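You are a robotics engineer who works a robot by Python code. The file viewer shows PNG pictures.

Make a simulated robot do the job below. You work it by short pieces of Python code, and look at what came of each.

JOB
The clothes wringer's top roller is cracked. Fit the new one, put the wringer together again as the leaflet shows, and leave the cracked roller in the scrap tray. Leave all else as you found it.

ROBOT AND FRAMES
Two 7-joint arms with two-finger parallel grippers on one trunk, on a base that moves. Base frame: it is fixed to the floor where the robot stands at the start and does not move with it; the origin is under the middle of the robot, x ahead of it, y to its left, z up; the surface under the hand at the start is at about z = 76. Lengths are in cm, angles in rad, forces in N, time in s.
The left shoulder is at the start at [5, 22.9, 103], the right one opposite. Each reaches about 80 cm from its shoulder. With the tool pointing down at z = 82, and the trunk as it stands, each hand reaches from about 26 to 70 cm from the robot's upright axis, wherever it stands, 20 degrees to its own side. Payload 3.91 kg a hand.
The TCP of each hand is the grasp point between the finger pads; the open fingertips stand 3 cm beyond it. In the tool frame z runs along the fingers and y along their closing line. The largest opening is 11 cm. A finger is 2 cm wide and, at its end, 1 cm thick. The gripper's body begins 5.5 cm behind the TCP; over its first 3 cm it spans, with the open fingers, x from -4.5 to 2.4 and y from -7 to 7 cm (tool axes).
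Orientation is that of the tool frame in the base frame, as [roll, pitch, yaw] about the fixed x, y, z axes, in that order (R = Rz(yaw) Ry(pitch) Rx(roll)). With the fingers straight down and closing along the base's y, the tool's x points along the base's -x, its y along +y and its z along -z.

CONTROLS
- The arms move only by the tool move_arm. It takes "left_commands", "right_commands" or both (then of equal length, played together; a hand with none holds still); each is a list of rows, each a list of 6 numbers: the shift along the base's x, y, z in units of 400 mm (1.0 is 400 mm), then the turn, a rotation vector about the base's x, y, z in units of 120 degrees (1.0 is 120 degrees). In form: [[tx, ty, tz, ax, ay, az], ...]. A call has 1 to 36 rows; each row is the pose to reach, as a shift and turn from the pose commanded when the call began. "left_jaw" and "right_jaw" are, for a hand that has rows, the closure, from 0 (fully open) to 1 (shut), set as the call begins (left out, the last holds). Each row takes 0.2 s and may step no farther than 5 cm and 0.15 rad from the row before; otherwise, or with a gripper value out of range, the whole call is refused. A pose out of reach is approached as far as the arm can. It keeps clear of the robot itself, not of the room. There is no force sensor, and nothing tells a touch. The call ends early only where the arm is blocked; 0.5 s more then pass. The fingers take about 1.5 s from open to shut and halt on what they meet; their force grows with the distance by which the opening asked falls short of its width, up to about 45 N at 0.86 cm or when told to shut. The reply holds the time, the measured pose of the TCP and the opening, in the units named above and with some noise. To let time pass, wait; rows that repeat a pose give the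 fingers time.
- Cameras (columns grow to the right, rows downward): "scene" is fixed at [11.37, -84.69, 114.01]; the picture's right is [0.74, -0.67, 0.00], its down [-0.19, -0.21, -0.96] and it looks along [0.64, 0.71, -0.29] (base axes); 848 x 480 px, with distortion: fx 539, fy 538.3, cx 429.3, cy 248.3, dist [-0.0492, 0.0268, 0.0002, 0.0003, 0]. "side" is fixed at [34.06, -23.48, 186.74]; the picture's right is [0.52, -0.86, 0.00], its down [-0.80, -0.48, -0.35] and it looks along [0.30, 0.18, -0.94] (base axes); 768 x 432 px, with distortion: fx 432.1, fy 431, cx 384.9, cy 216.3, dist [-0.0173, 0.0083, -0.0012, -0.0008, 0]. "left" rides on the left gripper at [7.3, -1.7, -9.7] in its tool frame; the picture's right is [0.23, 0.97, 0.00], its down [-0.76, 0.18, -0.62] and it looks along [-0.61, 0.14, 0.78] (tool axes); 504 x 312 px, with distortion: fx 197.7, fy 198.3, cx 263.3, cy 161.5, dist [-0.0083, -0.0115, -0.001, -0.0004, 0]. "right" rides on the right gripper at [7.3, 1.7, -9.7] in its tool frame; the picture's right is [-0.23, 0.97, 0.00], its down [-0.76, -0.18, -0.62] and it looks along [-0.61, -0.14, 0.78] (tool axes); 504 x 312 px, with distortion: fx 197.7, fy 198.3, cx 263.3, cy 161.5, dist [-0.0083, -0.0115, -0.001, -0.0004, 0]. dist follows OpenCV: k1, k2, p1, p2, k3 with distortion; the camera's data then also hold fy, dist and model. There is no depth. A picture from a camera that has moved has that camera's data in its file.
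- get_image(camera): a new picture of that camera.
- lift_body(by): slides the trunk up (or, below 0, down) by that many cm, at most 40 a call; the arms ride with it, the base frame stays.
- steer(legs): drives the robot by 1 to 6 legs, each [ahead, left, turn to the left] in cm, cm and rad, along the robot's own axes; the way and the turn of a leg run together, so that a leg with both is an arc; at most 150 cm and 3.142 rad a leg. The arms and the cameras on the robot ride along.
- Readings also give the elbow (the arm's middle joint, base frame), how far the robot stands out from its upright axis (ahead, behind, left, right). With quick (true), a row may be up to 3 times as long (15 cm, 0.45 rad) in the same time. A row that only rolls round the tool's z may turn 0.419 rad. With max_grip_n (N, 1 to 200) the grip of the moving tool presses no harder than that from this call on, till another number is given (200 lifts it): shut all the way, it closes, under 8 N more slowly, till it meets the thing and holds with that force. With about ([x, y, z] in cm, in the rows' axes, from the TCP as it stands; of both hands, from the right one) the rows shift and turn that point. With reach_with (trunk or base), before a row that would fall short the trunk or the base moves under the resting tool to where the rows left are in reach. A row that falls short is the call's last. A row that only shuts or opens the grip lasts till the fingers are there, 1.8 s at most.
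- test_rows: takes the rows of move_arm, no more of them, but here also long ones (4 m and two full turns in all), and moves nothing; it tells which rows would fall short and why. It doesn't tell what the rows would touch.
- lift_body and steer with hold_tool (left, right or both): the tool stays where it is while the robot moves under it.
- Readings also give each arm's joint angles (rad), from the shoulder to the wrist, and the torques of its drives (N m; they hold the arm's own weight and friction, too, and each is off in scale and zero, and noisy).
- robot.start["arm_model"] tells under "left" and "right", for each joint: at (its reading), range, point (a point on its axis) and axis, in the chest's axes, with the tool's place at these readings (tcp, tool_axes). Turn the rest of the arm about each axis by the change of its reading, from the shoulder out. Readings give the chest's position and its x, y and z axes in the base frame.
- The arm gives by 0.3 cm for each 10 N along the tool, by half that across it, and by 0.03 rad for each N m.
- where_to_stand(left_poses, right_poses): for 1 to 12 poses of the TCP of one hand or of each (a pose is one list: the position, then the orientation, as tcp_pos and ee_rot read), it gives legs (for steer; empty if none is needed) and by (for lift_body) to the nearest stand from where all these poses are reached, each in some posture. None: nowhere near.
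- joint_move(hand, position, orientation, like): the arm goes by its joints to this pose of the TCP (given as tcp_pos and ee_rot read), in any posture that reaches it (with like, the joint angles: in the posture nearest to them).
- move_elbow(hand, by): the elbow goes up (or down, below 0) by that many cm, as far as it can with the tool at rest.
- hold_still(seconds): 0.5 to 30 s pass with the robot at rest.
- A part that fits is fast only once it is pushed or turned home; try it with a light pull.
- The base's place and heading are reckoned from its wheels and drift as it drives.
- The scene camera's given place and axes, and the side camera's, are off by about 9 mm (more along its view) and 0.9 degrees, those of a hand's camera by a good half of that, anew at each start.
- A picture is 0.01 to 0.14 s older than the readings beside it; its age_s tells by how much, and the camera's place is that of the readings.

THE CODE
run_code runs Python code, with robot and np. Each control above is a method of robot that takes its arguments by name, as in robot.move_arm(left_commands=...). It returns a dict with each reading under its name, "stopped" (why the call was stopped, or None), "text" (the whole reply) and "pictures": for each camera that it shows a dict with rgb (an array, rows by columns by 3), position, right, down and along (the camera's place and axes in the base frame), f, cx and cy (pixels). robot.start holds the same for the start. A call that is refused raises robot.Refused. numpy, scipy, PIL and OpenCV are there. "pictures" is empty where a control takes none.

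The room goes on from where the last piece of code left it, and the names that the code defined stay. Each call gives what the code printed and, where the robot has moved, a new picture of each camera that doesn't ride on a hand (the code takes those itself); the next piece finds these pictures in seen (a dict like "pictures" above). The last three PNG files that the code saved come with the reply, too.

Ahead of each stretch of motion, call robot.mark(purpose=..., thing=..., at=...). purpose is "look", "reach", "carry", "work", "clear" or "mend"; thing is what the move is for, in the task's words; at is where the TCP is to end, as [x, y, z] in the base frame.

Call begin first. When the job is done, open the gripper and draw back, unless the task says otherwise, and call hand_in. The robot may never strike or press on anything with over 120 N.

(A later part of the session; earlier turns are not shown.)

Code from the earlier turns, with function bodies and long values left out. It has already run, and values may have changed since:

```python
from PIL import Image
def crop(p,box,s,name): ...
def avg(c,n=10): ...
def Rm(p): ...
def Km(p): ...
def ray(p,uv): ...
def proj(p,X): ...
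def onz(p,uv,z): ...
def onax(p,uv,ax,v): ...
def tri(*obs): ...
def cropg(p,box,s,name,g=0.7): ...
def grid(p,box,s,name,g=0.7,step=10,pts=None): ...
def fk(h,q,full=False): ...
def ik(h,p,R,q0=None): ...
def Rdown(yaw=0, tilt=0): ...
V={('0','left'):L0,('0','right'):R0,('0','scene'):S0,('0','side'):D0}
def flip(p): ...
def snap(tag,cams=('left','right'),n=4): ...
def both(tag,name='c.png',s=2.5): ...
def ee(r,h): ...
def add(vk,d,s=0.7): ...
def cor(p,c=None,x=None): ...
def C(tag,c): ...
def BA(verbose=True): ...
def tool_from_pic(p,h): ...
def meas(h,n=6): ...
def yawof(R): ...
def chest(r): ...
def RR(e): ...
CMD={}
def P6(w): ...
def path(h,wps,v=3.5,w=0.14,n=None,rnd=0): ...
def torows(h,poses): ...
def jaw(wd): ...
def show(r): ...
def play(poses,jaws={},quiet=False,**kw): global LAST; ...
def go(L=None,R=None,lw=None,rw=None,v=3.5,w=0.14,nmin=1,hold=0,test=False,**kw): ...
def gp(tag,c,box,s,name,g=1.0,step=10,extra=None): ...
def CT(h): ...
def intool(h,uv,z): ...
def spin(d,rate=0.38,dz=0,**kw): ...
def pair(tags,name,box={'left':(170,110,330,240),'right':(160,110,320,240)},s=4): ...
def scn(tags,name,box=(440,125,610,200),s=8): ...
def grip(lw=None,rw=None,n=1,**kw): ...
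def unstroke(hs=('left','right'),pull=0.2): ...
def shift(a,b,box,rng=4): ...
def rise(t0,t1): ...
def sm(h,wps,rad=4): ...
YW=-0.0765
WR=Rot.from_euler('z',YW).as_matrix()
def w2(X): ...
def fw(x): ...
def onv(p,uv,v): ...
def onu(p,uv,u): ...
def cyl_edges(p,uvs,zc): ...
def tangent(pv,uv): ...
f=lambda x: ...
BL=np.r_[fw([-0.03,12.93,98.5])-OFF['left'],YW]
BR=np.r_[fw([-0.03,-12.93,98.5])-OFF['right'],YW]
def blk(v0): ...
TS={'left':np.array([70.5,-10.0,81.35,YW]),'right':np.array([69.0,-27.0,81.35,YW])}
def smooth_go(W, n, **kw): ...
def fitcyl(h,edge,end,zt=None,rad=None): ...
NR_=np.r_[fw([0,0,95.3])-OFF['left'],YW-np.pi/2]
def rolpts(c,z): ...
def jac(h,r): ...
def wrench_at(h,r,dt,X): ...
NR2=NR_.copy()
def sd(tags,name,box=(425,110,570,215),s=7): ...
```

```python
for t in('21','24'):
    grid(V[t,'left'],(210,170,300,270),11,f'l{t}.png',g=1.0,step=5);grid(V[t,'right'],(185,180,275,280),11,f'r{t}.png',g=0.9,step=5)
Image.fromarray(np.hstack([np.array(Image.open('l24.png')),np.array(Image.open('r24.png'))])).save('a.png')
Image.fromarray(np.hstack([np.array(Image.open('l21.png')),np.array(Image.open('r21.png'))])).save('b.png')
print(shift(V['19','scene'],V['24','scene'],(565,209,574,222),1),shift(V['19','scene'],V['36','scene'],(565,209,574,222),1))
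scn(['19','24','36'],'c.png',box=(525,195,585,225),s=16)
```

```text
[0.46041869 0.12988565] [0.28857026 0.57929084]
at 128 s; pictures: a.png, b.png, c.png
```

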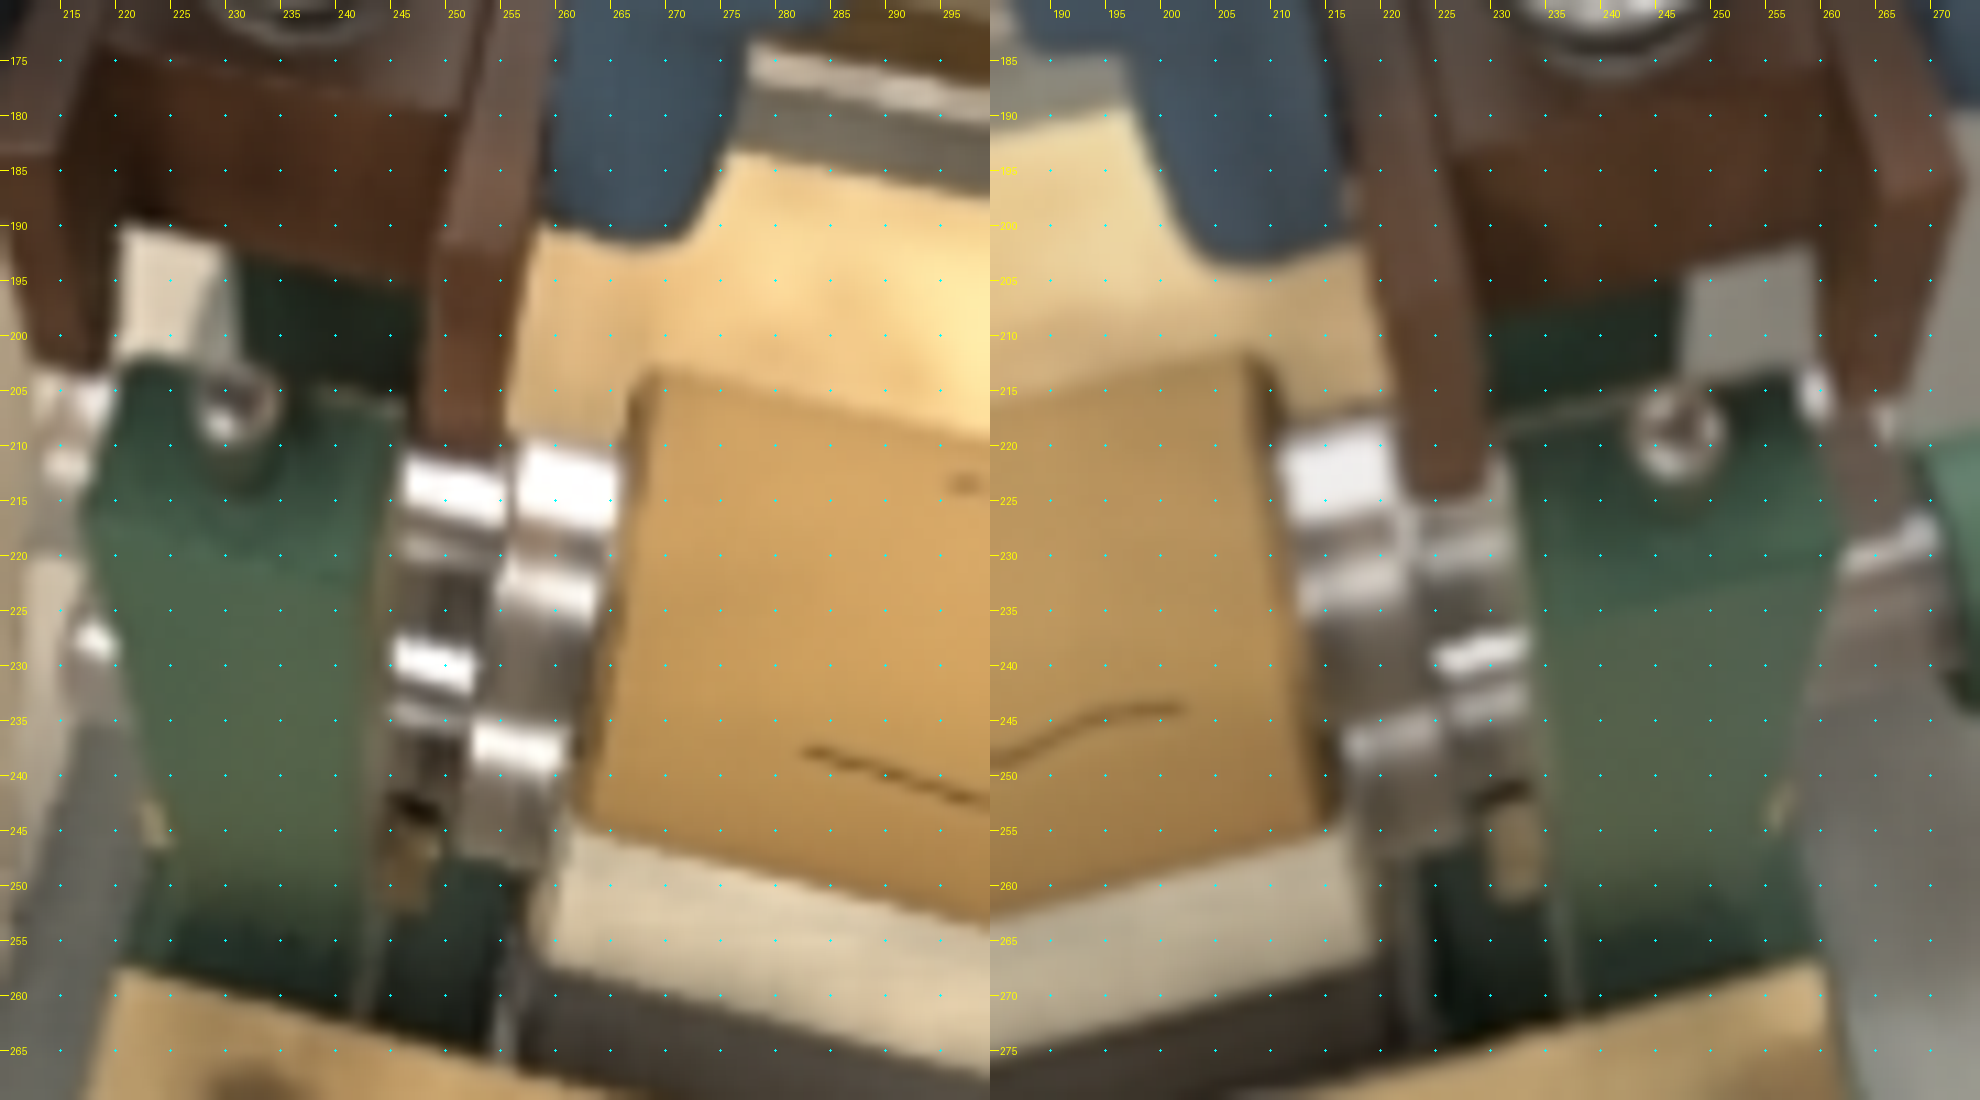

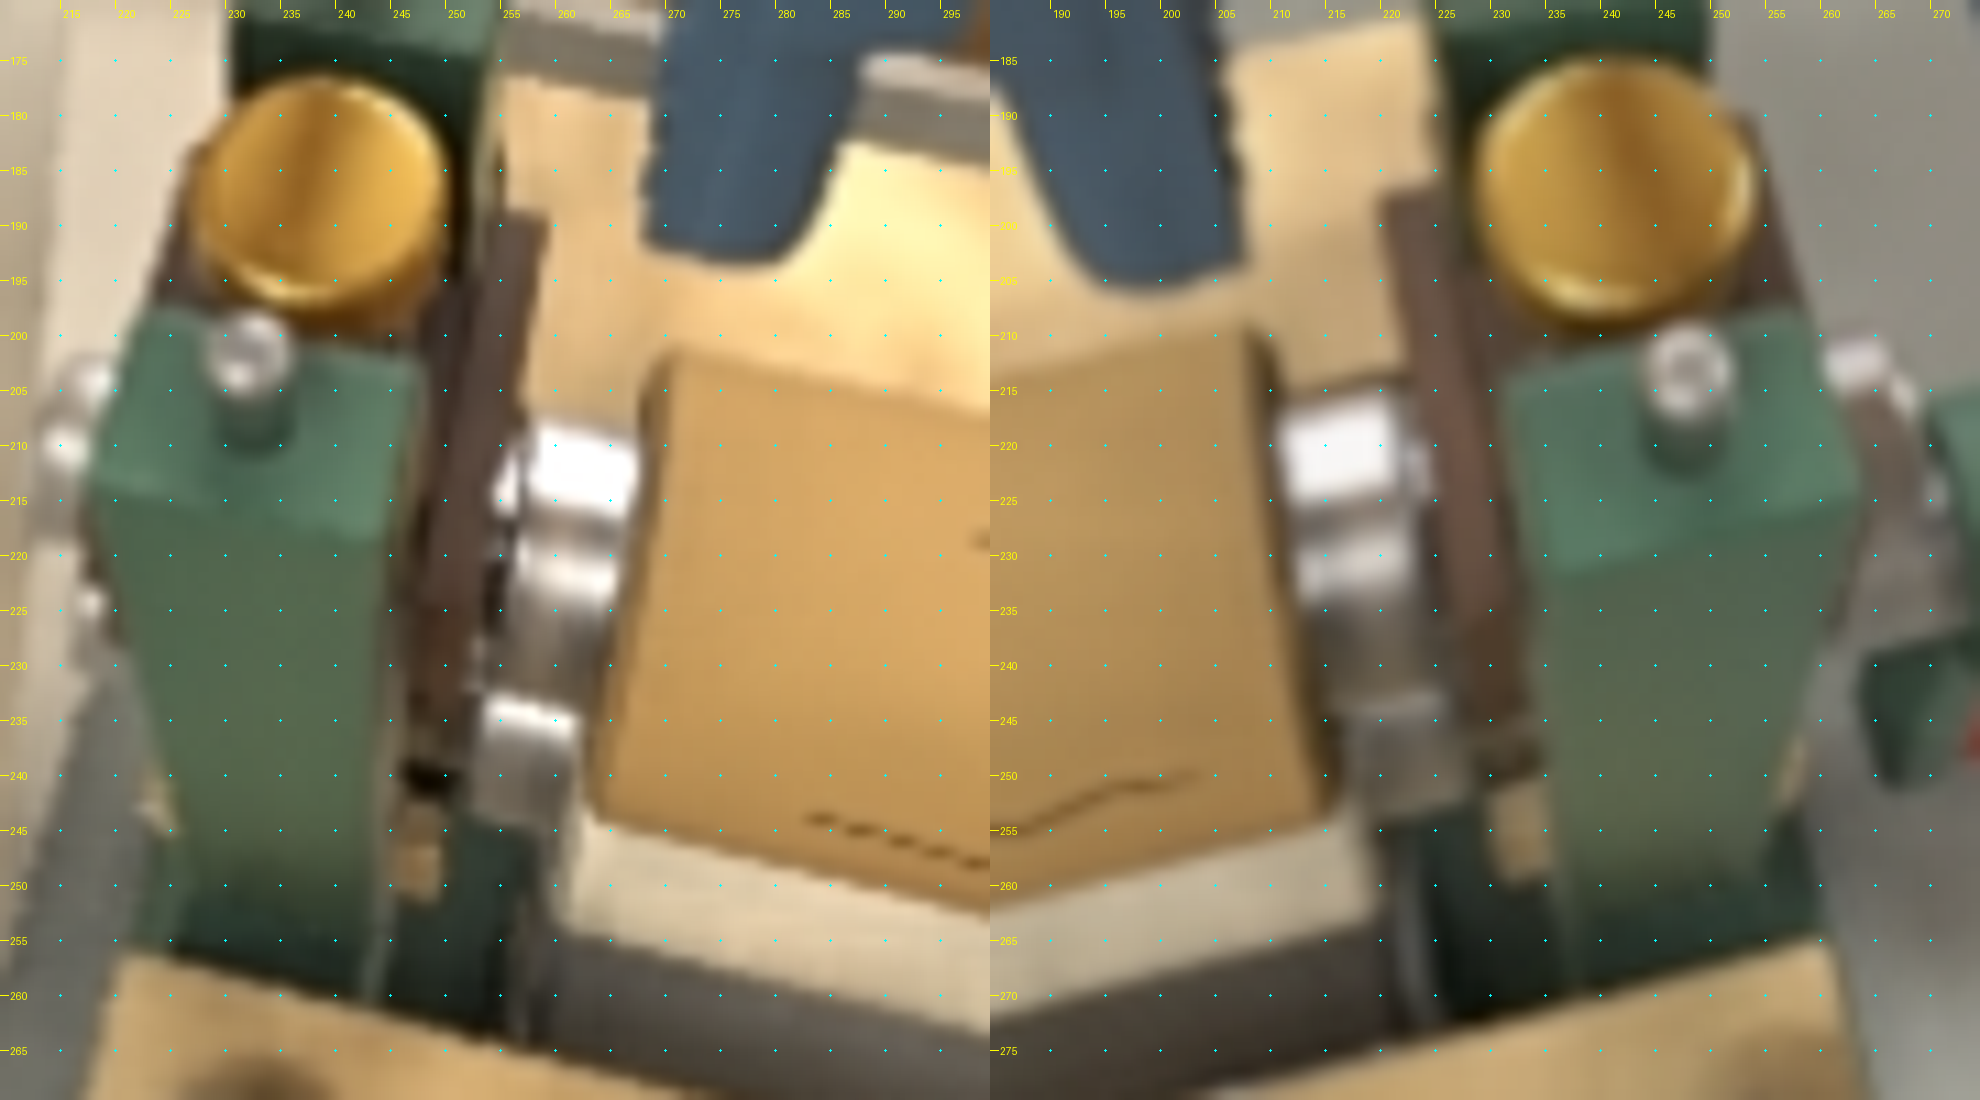

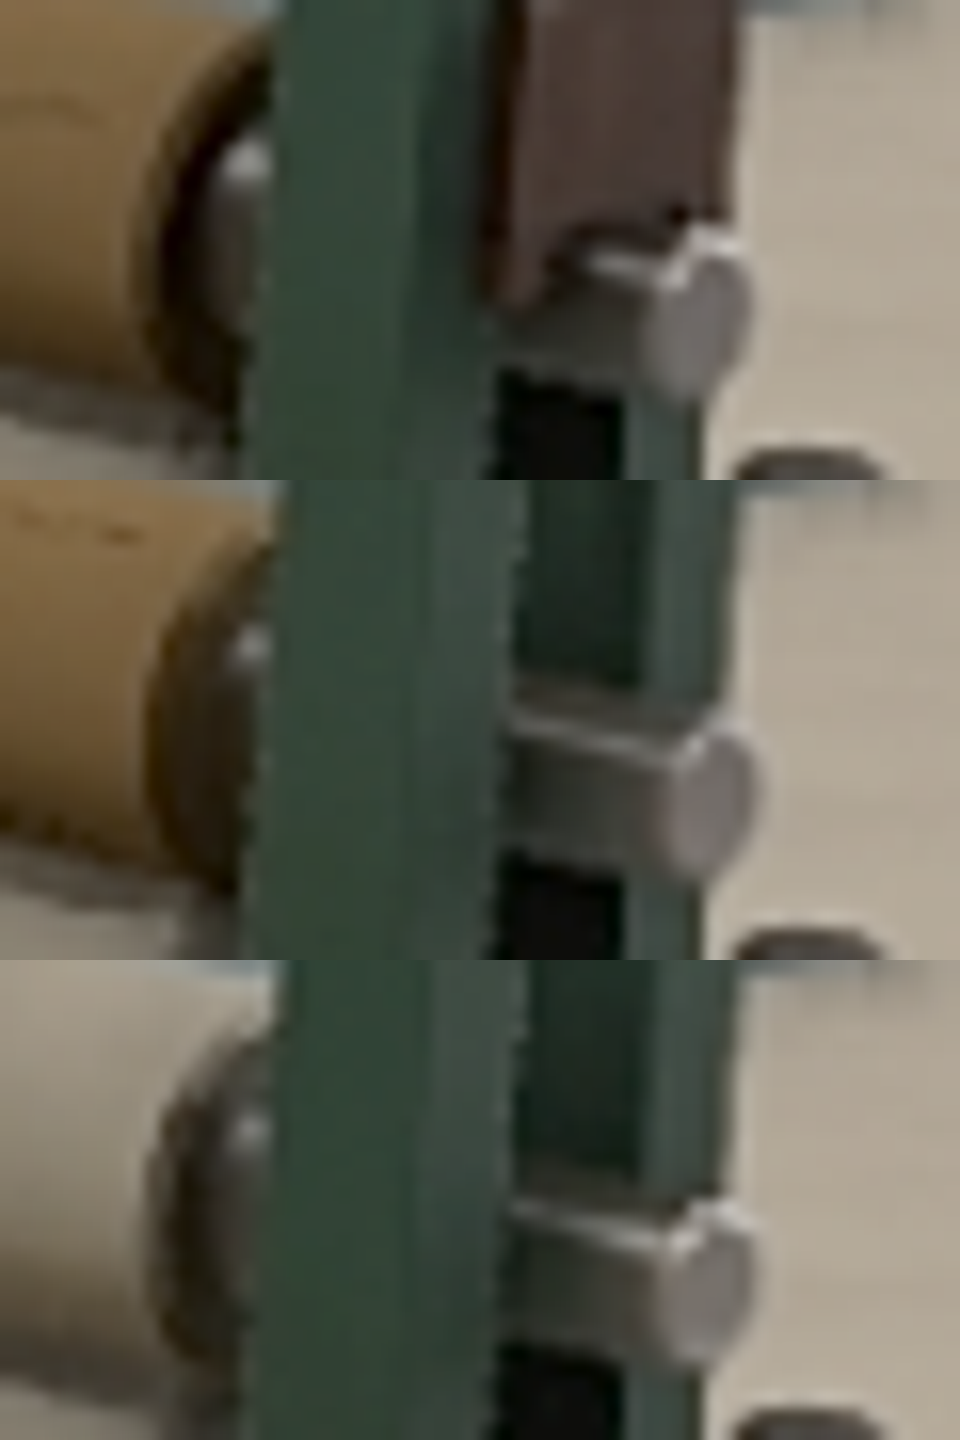

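```python
c=CMD['left'][[0,1,2,5]].copy();dv=np.r_[WR@np.array([0,0.17,0]),0.002]
r=play({'left':np.array([P6(c+dv*.6+[0,0,.15,0]),P6(c+dv+[0,0,.12,0]),P6(c+dv+[0,0,0,0]),P6(c+dv+[0,0,-.2,0])])})
snap('37',('left','scene','side'))
for c_,box in(('side',(446,134,455,143)),('side',(521,176,529,186)),('side',(541,190,549,200)),('scene',(565,209,574,222))): print(c_,shift(V['19',c_],V['37',c_],box,1).round(2),shift(V['36',c_],V['37',c_],box,1).round(2))
sd(['19','37'],'a.png',box=(505,168,555,208),s=14)
```

```text
L cmd [ 88.82 -19.01  94.83   0.     0.    -1.65] err [-0.07  0.1   0.4 ] [-0.001 -0.002 -0.001] w 4.54 q [1.5, -0.01, -1.57, 0.77, 1.52, -1.52, -0.79] tq [17.52, -0.97, 4.96, 0.39, 0.25, -0.04, 0.05]
R cmd [ 6.90e+01 -2.70e+01  8.81e+01  0.00e+00  0.00e+00 -8.00e-02] err [ 0.09 -0.04  0.03] [ 0.001  0.002 -0.001] w 5.35 q [1.52, 0.52, -1.86, 1.89, -1.71, 1.29, -1.75] tq [11.63, -0.06, 7.12, -0.44, 0.13, 0.02, -0.04]
t 129.1 chest [30.23, -15.12, 117.66] stopped None
side [0.29 0.4 ] [-0.67 -0.21]
side [0.38 1.01] [-0.54 -0.38]
side [-2.07 -0.52] [-0.34 -0.37]
scene [-0.13  0.54] [-0.37 -0.1 ]
at 129 s; pictures: scene, side, a.png
```

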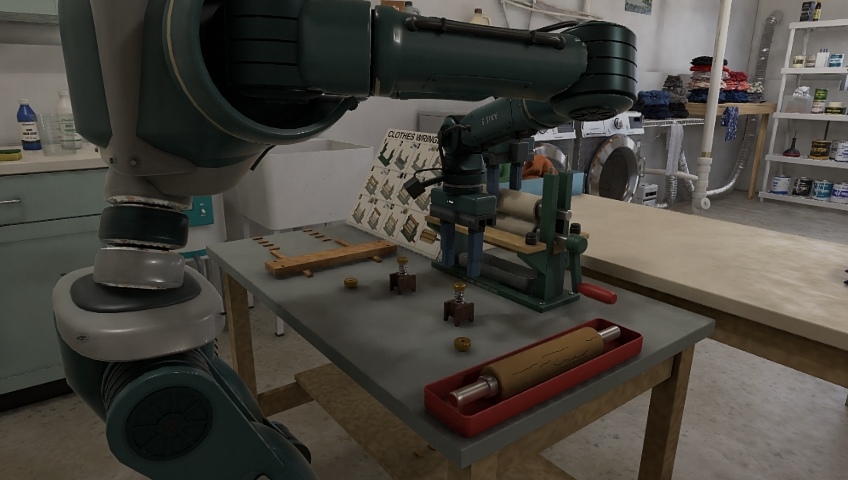

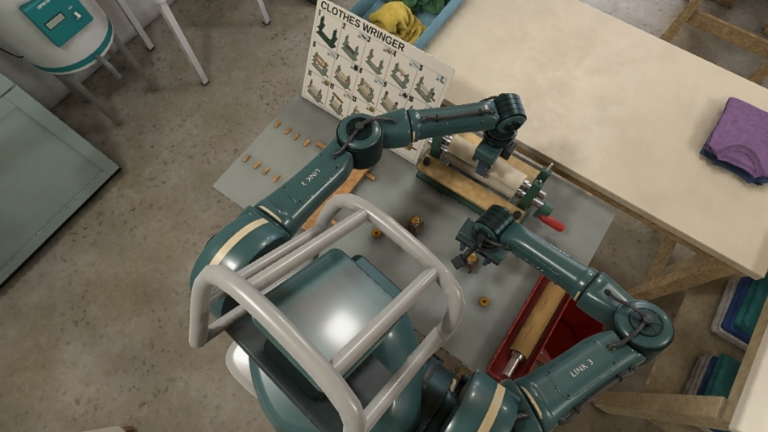

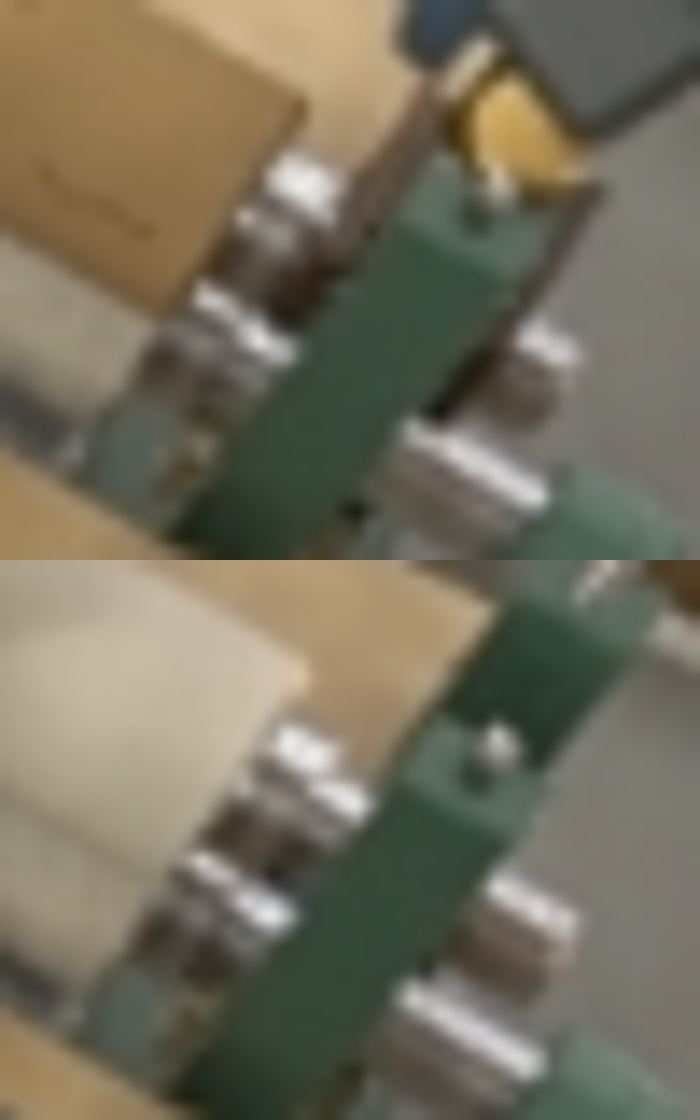

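```python
robot.mark(purpose='clear',thing='new roller',at=[88.8,-19,102])
grip(lw=6.2)
c=CMD['left'][[0,1,2,5]].copy()
r=go(L=[c+[0,0,6.5,0]],R=[TS['right']],v=1.8,quiet=True)
snap('38',('left','right','scene','side'))
robot.mark(purpose='reach',thing='left bearing block with spring and cap',at=[float(x) for x in TS['left'][:3]])
r=go(L=sm('left',[[87.5,-18,105.5,-1.5],[79,-11.5,105,-0.7],[70.5,-10,98,YW],TS['left']+[0,0,7,0]],rad=4),lw=5.3)
r=go(L=[TS['left']],v=2)
snap('39',('left','right','scene','side'))
pair(['26','39'],'a.png',box={'left':(170,100,330,260),'right':(160,100,320,260)})
sd(['19','39'],'b.png');grid(V['38','left'],(130,90,350,312),5,'c.png')
```

```text
L cmd [ 7.050e+01 -1.000e+01  8.824e+01  0.000e+00  0.000e+00 -8.000e-02] err [-0.07  0.12 -0.1 ] [ 0.005 -0.001 -0.   ] w 5.36 q [1.44, 0.53, -1.76, 1.88, 1.38, -1.37, 1.39] tq [12.01, 0.22, 5.9, 0.78, 0.07, 0.11, -0.03]
R cmd [ 6.90e+01 -2.70e+01  8.13e+01  0.00e+00  0.00e+00 -8.00e-02] err [ 0.11  0.11 -0.08] [ 0.001  0.002 -0.001] w 5.35 q [1.41, 0.48, -1.93, 1.79, -1.82, 1.18, -1.75] tq [12.04, -0.02, 7.31, 0.62, 0.14, 0.05, -0.01]
t 135.6 chest [30.11, -15.11, 117.54] stopped None
L cmd [ 7.050e+01 -1.000e+01  8.124e+01  0.000e+00  0.000e+00 -8.000e-02] err [ 0.09  0.02 -0.04] [ 0.005 -0.001 -0.   ] w 5.36 q [1.31, 0.49, -1.82, 1.78, 1.25, -1.27, 1.37] tq [11.51, -0.64, 5.52, 0.97, -0.02, 0.18, -0.01]
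R cmd [ 6.90e+01 -2.70e+01  8.13e+01  0.00e+00  0.00e+00 -8.00e-02] err [ 0.11  0.11 -0.08] [ 0.001  0.002 -0.001] w 5.35 q [1.41, 0.48, -1.93, 1.79, -1.82, 1.18, -1.75] tq [11.7, -0.09, 6.82, 0.11, 0.17, 0.13, -0.02]
t 136.9 chest [30.12, -15.1, 117.54] stopped None
at 137 s; pictures: scene, side, a.png, b.png, c.png
```

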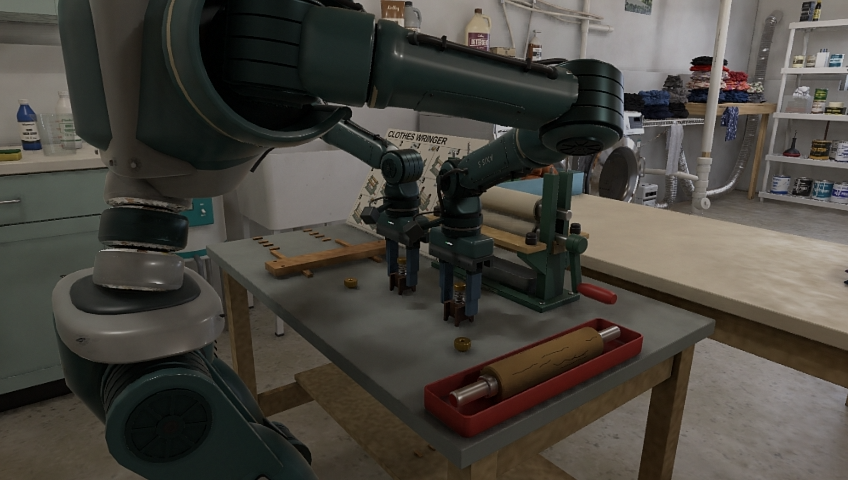

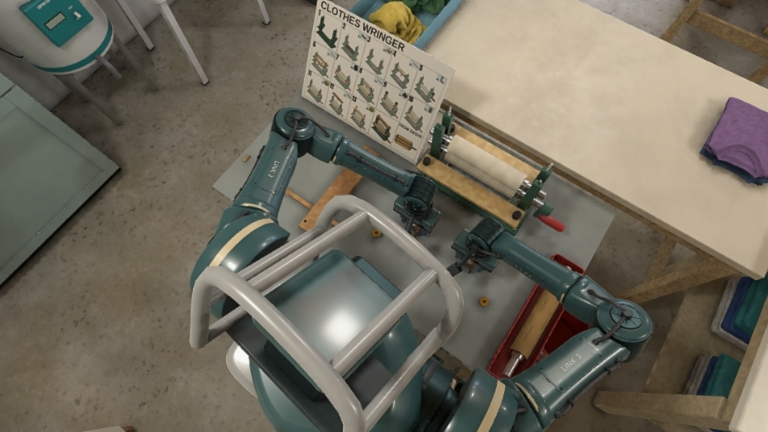

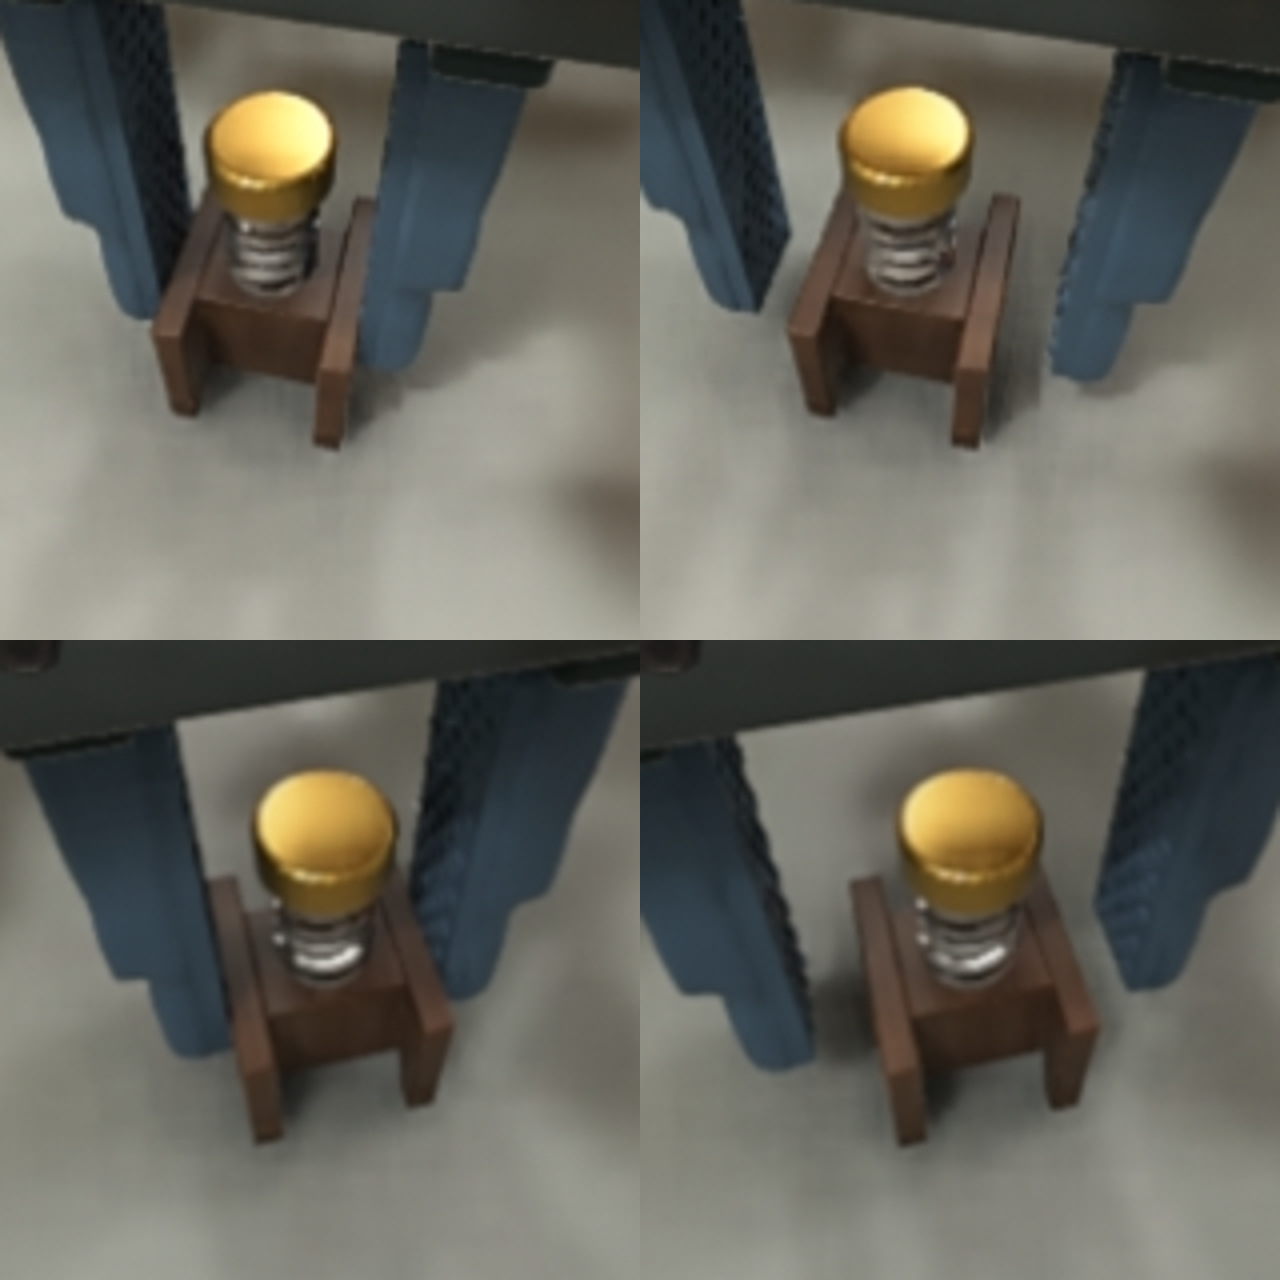

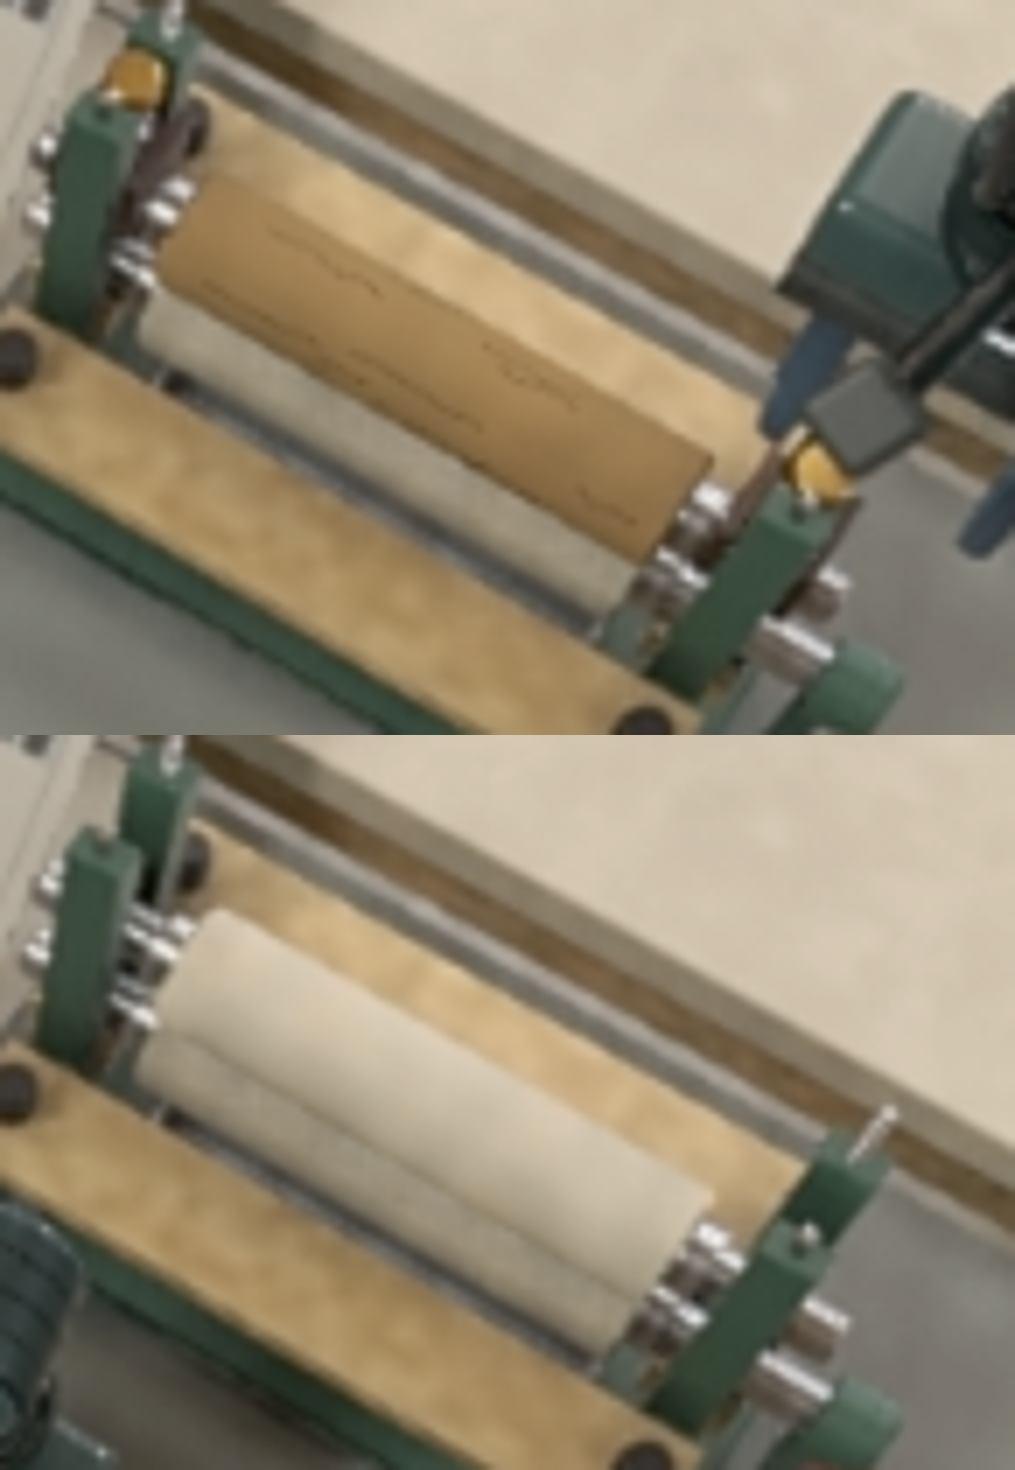

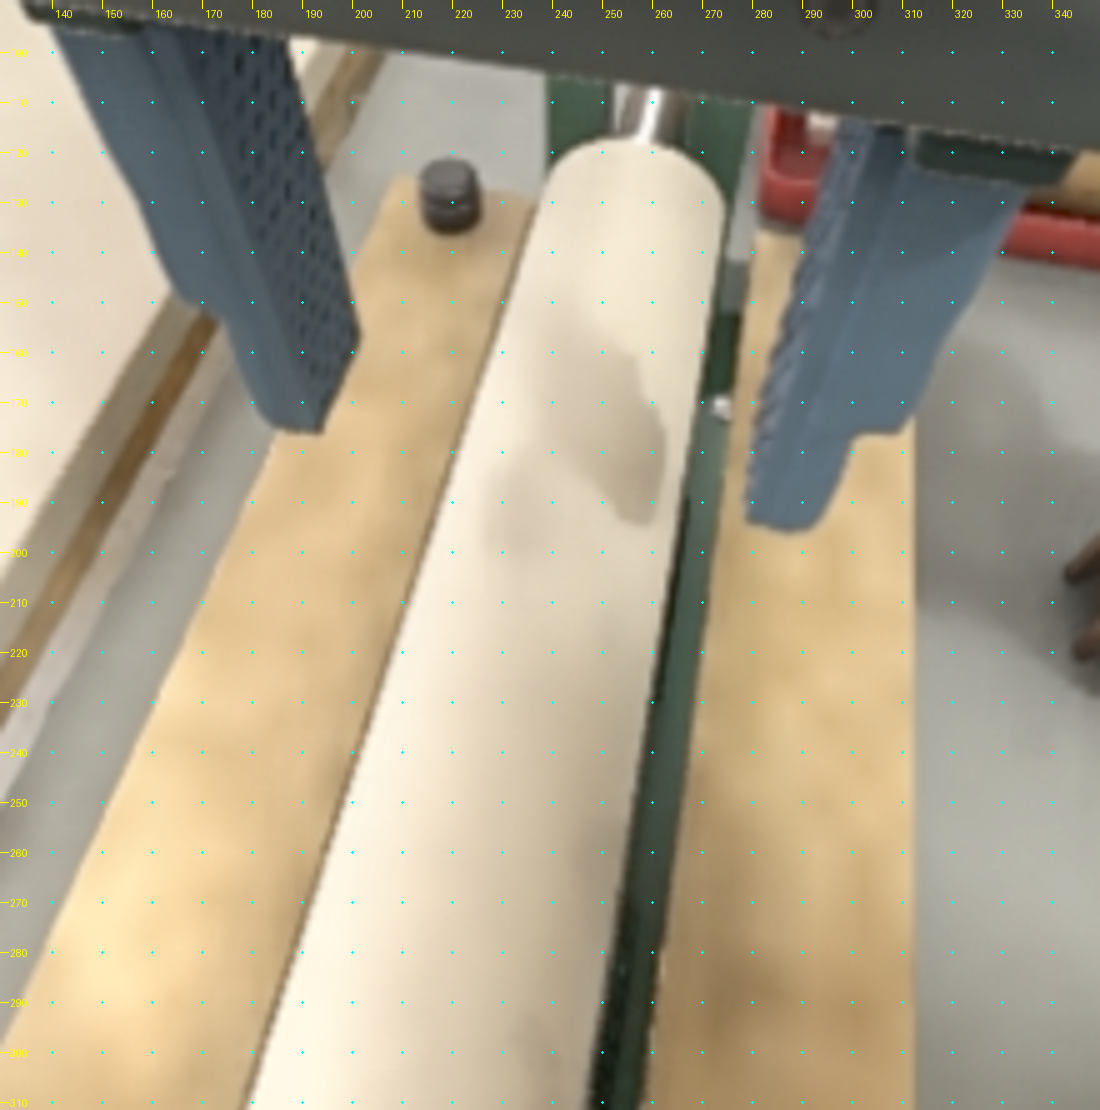

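```python
r=go(L=[TS['left']+[0,0.04,0.02,0]],R=[TS['right']+[0,-0.07,0,0]],lw=0,rw=0,max_grip_n=22,nmin=2,hold=3)
snap('40',('left','right'))
robot.mark(purpose='carry',thing='bearing blocks with springs and caps into the slots',at=[float(x) for x in BR[:3]])
W={h:sm(h,[[*TS[h][:2],95,YW],[77,(B[1]+2*TS[h][1])/3,108,YW],[B[0],B[1],110,YW],[B[0],B[1],105.8,YW]],rad=6) for h,B in(('left',BL),('right',BR))}
for h in W: print(np.round([w[:3] for w in W[h][-8:]],1).tolist())
if 3.2<r['left_width']<3.6 and 3.2<r['right_width']<3.6:
    r=smooth_go(W,32)
    snap('41',('left','right','scene','side'))
    pair(['24','41'],'a.png',box={'left':(170,100,330,280),'right':(160,100,320,280)});scn(['24','41'],'b.png',box=(440,115,600,195),s=8)
```

```text
L cmd [ 7.050e+01 -9.960e+00  8.126e+01  0.000e+00  0.000e+00 -8.000e-02] err [ 0.13  0.02 -0.03] [ 0.005 -0.001 -0.   ] w 3.41 q [1.31, 0.49, -1.81, 1.78, 1.25, -1.27, 1.37] tq [11.89, -0.39, 5.73, 1.14, 0.08, 0.11, -0.01]
R cmd [ 6.900e+01 -2.707e+01  8.130e+01  0.000e+00  0.000e+00 -8.000e-02] err [0.1  0.04 0.06] [0.001 0.002 0.001] w 3.4 q [1.41, 0.48, -1.93, 1.8, -1.83, 1.18, -1.75] tq [12.1, 0.53, 6.91, 0.33, 0.19, 0.12, -0.03]
t 138.8 chest [30.12, -15.1, 117.54] stopped None
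[[82.8, -7.5, 108.9], [83.9, -7.3, 109.1], [86.0, -6.8, 109.3], [87.6, -6.5, 109.3], [88.7, -6.3, 109.1], [89.4, -6.1, 108.6], [89.7, -6.1, 107.9], [89.7, -6.1, 105.8]]
[[82.4, -30.2, 109.0], [82.4, -30.2, 109.0], [84.4, -30.8, 109.3], [85.9, -31.2, 109.3], [87.0, -31.5, 109.1], [87.6, -31.7, 108.6], [87.8, -31.8, 107.9], [87.8, -31.8, 105.8]]
L cmd [ 8.967e+01 -6.070e+00  1.058e+02  0.000e+00  0.000e+00 -8.000e-02] err [0.07 0.02 0.  ] [ 0.005 -0.001 -0.   ] w 3.41 q [1.7, 0.35, -1.57, 1.05, 1.66, -1.67, 0.71] tq [15.83, -0.81, 5.5, -0.95, 0.07, 0.08, 0.0]
R cmd [ 8.782e+01 -3.178e+01  1.058e+02  0.000e+00  0.000e+00 -8.000e-02] err [-0.02 -0.09  0.14] [ 0.001  0.002 -0.001] w 3.4 q [1.75, 0.3, -1.67, 1.01, -1.4, 1.63, -2.44] tq [15.06, -0.22, 5.99, -1.85, 0.15, 0.02, 0.0]
t 145.6 chest [30.22, -15.15, 117.46] stopped None
at 146 s; pictures: scene, side, a.png, b.png
```

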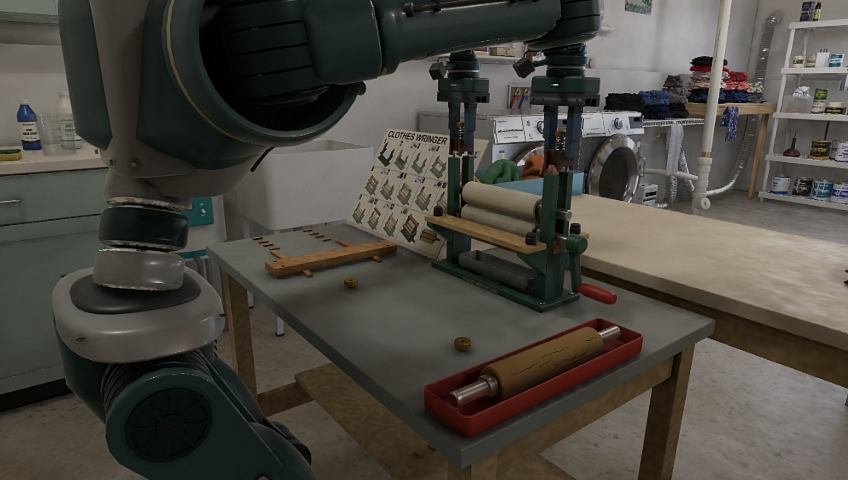

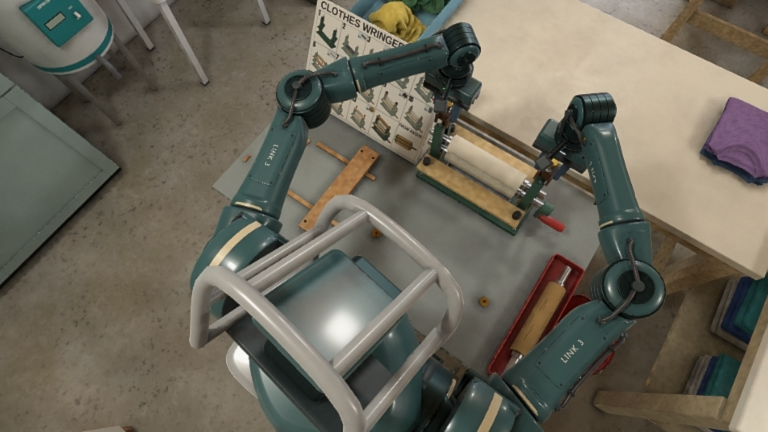

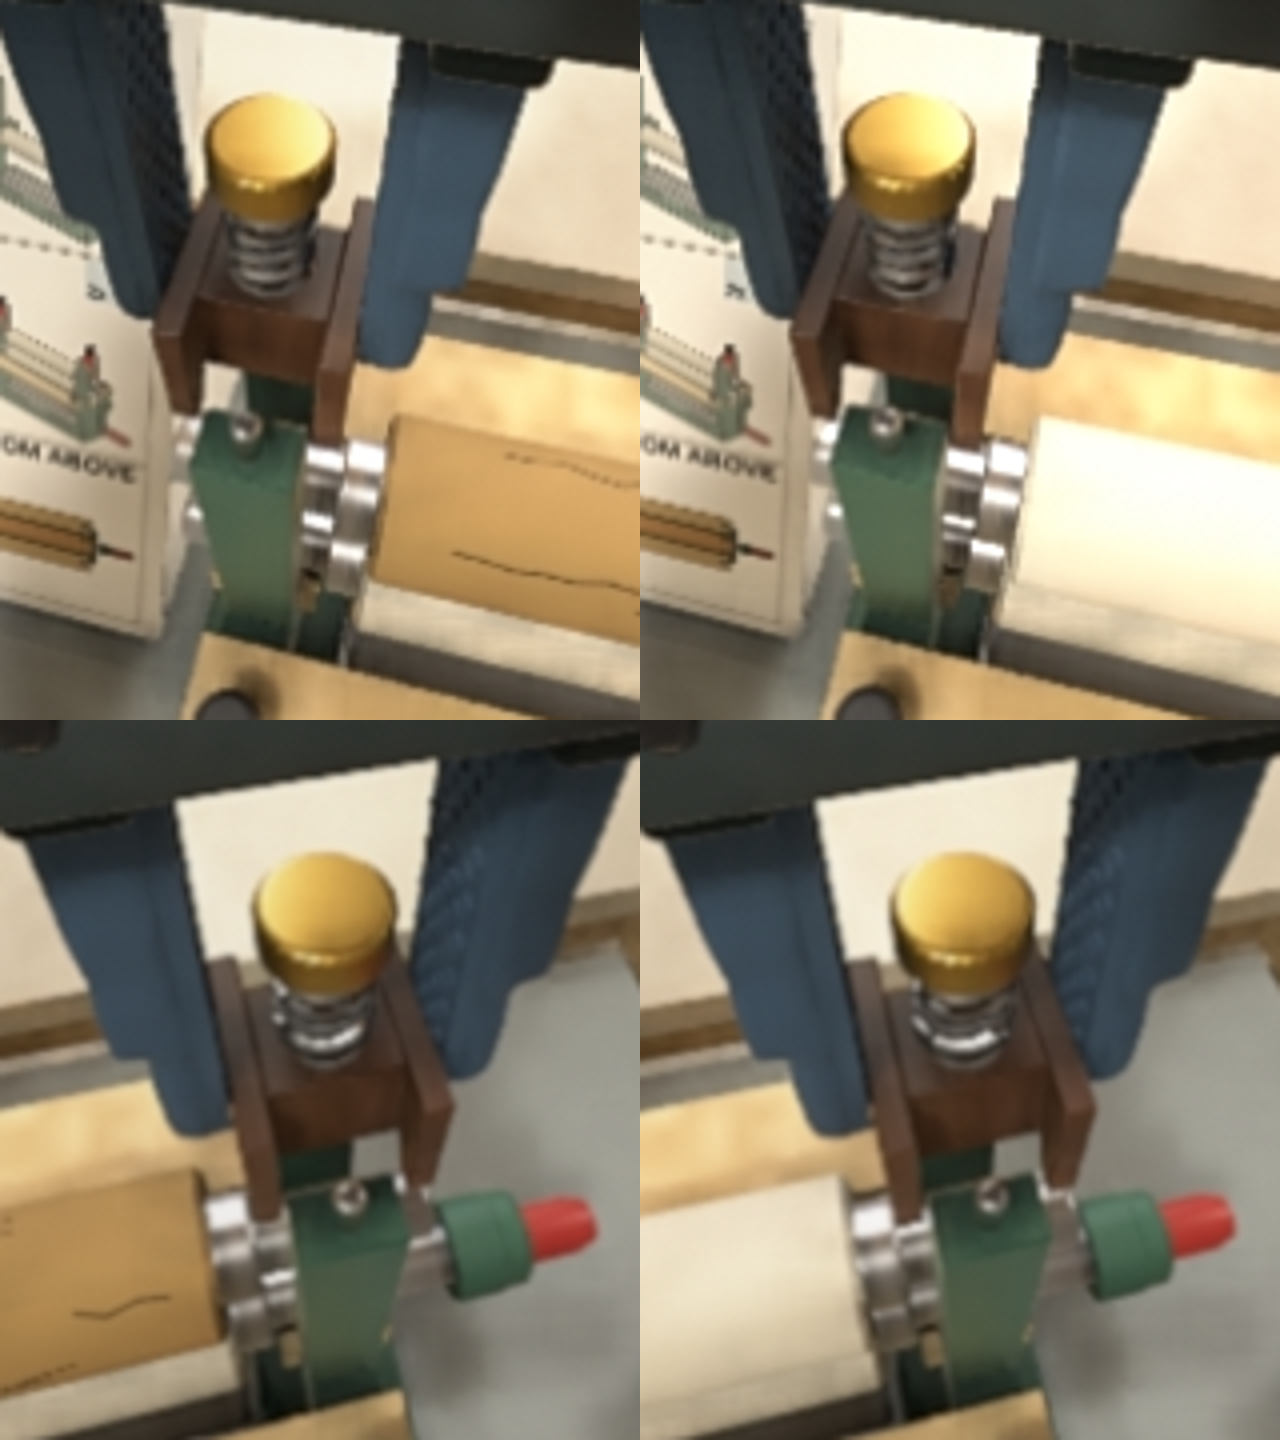

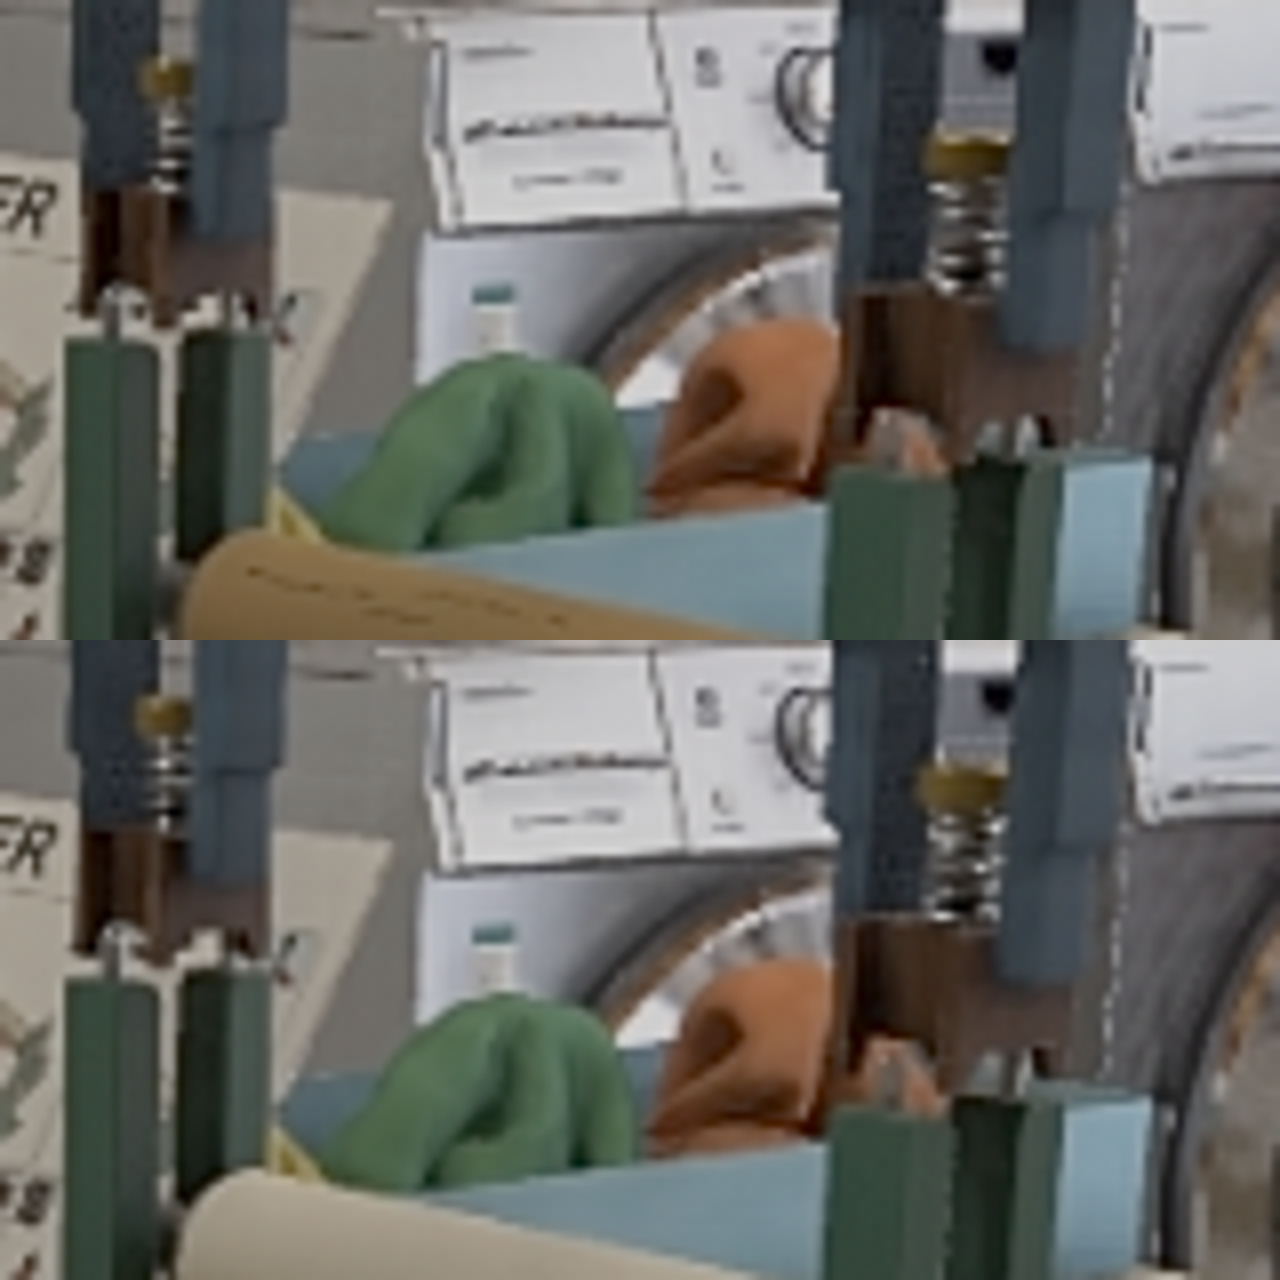

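```python
print(shift(V['24','left'],V['41','left'],(220,203,246,222),2),shift(V['24','right'],V['41','right'],(234,213,260,235),2))
print(shift(V['24','left'],V['41','left'],(208,170,258,190),2),shift(V['24','right'],V['41','right'],(220,185,270,203),2))
BL2=BL+[0.08,0,0,0];BR2=BR+[0.03,0,0,0]
r=go(L=[BL2+[0,0,7.0,0],BL2+[0,0,3.5,0]],R=[BR2+[0,0,7.0,0],BR2+[0,0,3.5,0]],v=0.6)
snap('42',('left','right','scene'))
pair(['23','42'],'a.png',box={'left':(170,100,330,260),'right':(160,100,320,260)})
```

```text
[ 0.20219033 -1.32132072] [ 0.39093774 -0.1692435 ]
[-0.36861301  0.24461554] [0.28174702 0.47382541]
L cmd [ 8.9750e+01 -6.0700e+00  1.0198e+02  0.0000e+00  0.0000e+00 -8.0000e-02] err [0.09 0.06 0.21] [ 0.005 -0.    -0.   ] w 3.41 q [1.64, 0.35, -1.58, 1.06, 1.62, -1.62, 0.71] tq [15.71, 0.13, 5.5, -0.61, -0.03, 0.21, 0.05]
R cmd [ 8.785e+01 -3.178e+01  1.020e+02  0.000e+00  0.000e+00 -8.000e-02] err [-0.01 -0.09 -0.07] [ 0.001  0.002 -0.001] w 3.4 q [1.69, 0.31, -1.69, 1.03, -1.43, 1.57, -2.43] tq [15.76, 0.33, 6.79, -1.38, 0.14, 0.2, 0.06]
t 147.6 chest [30.21, -15.15, 117.46] stopped None
at 148 s; pictures: scene, side, a.png
```

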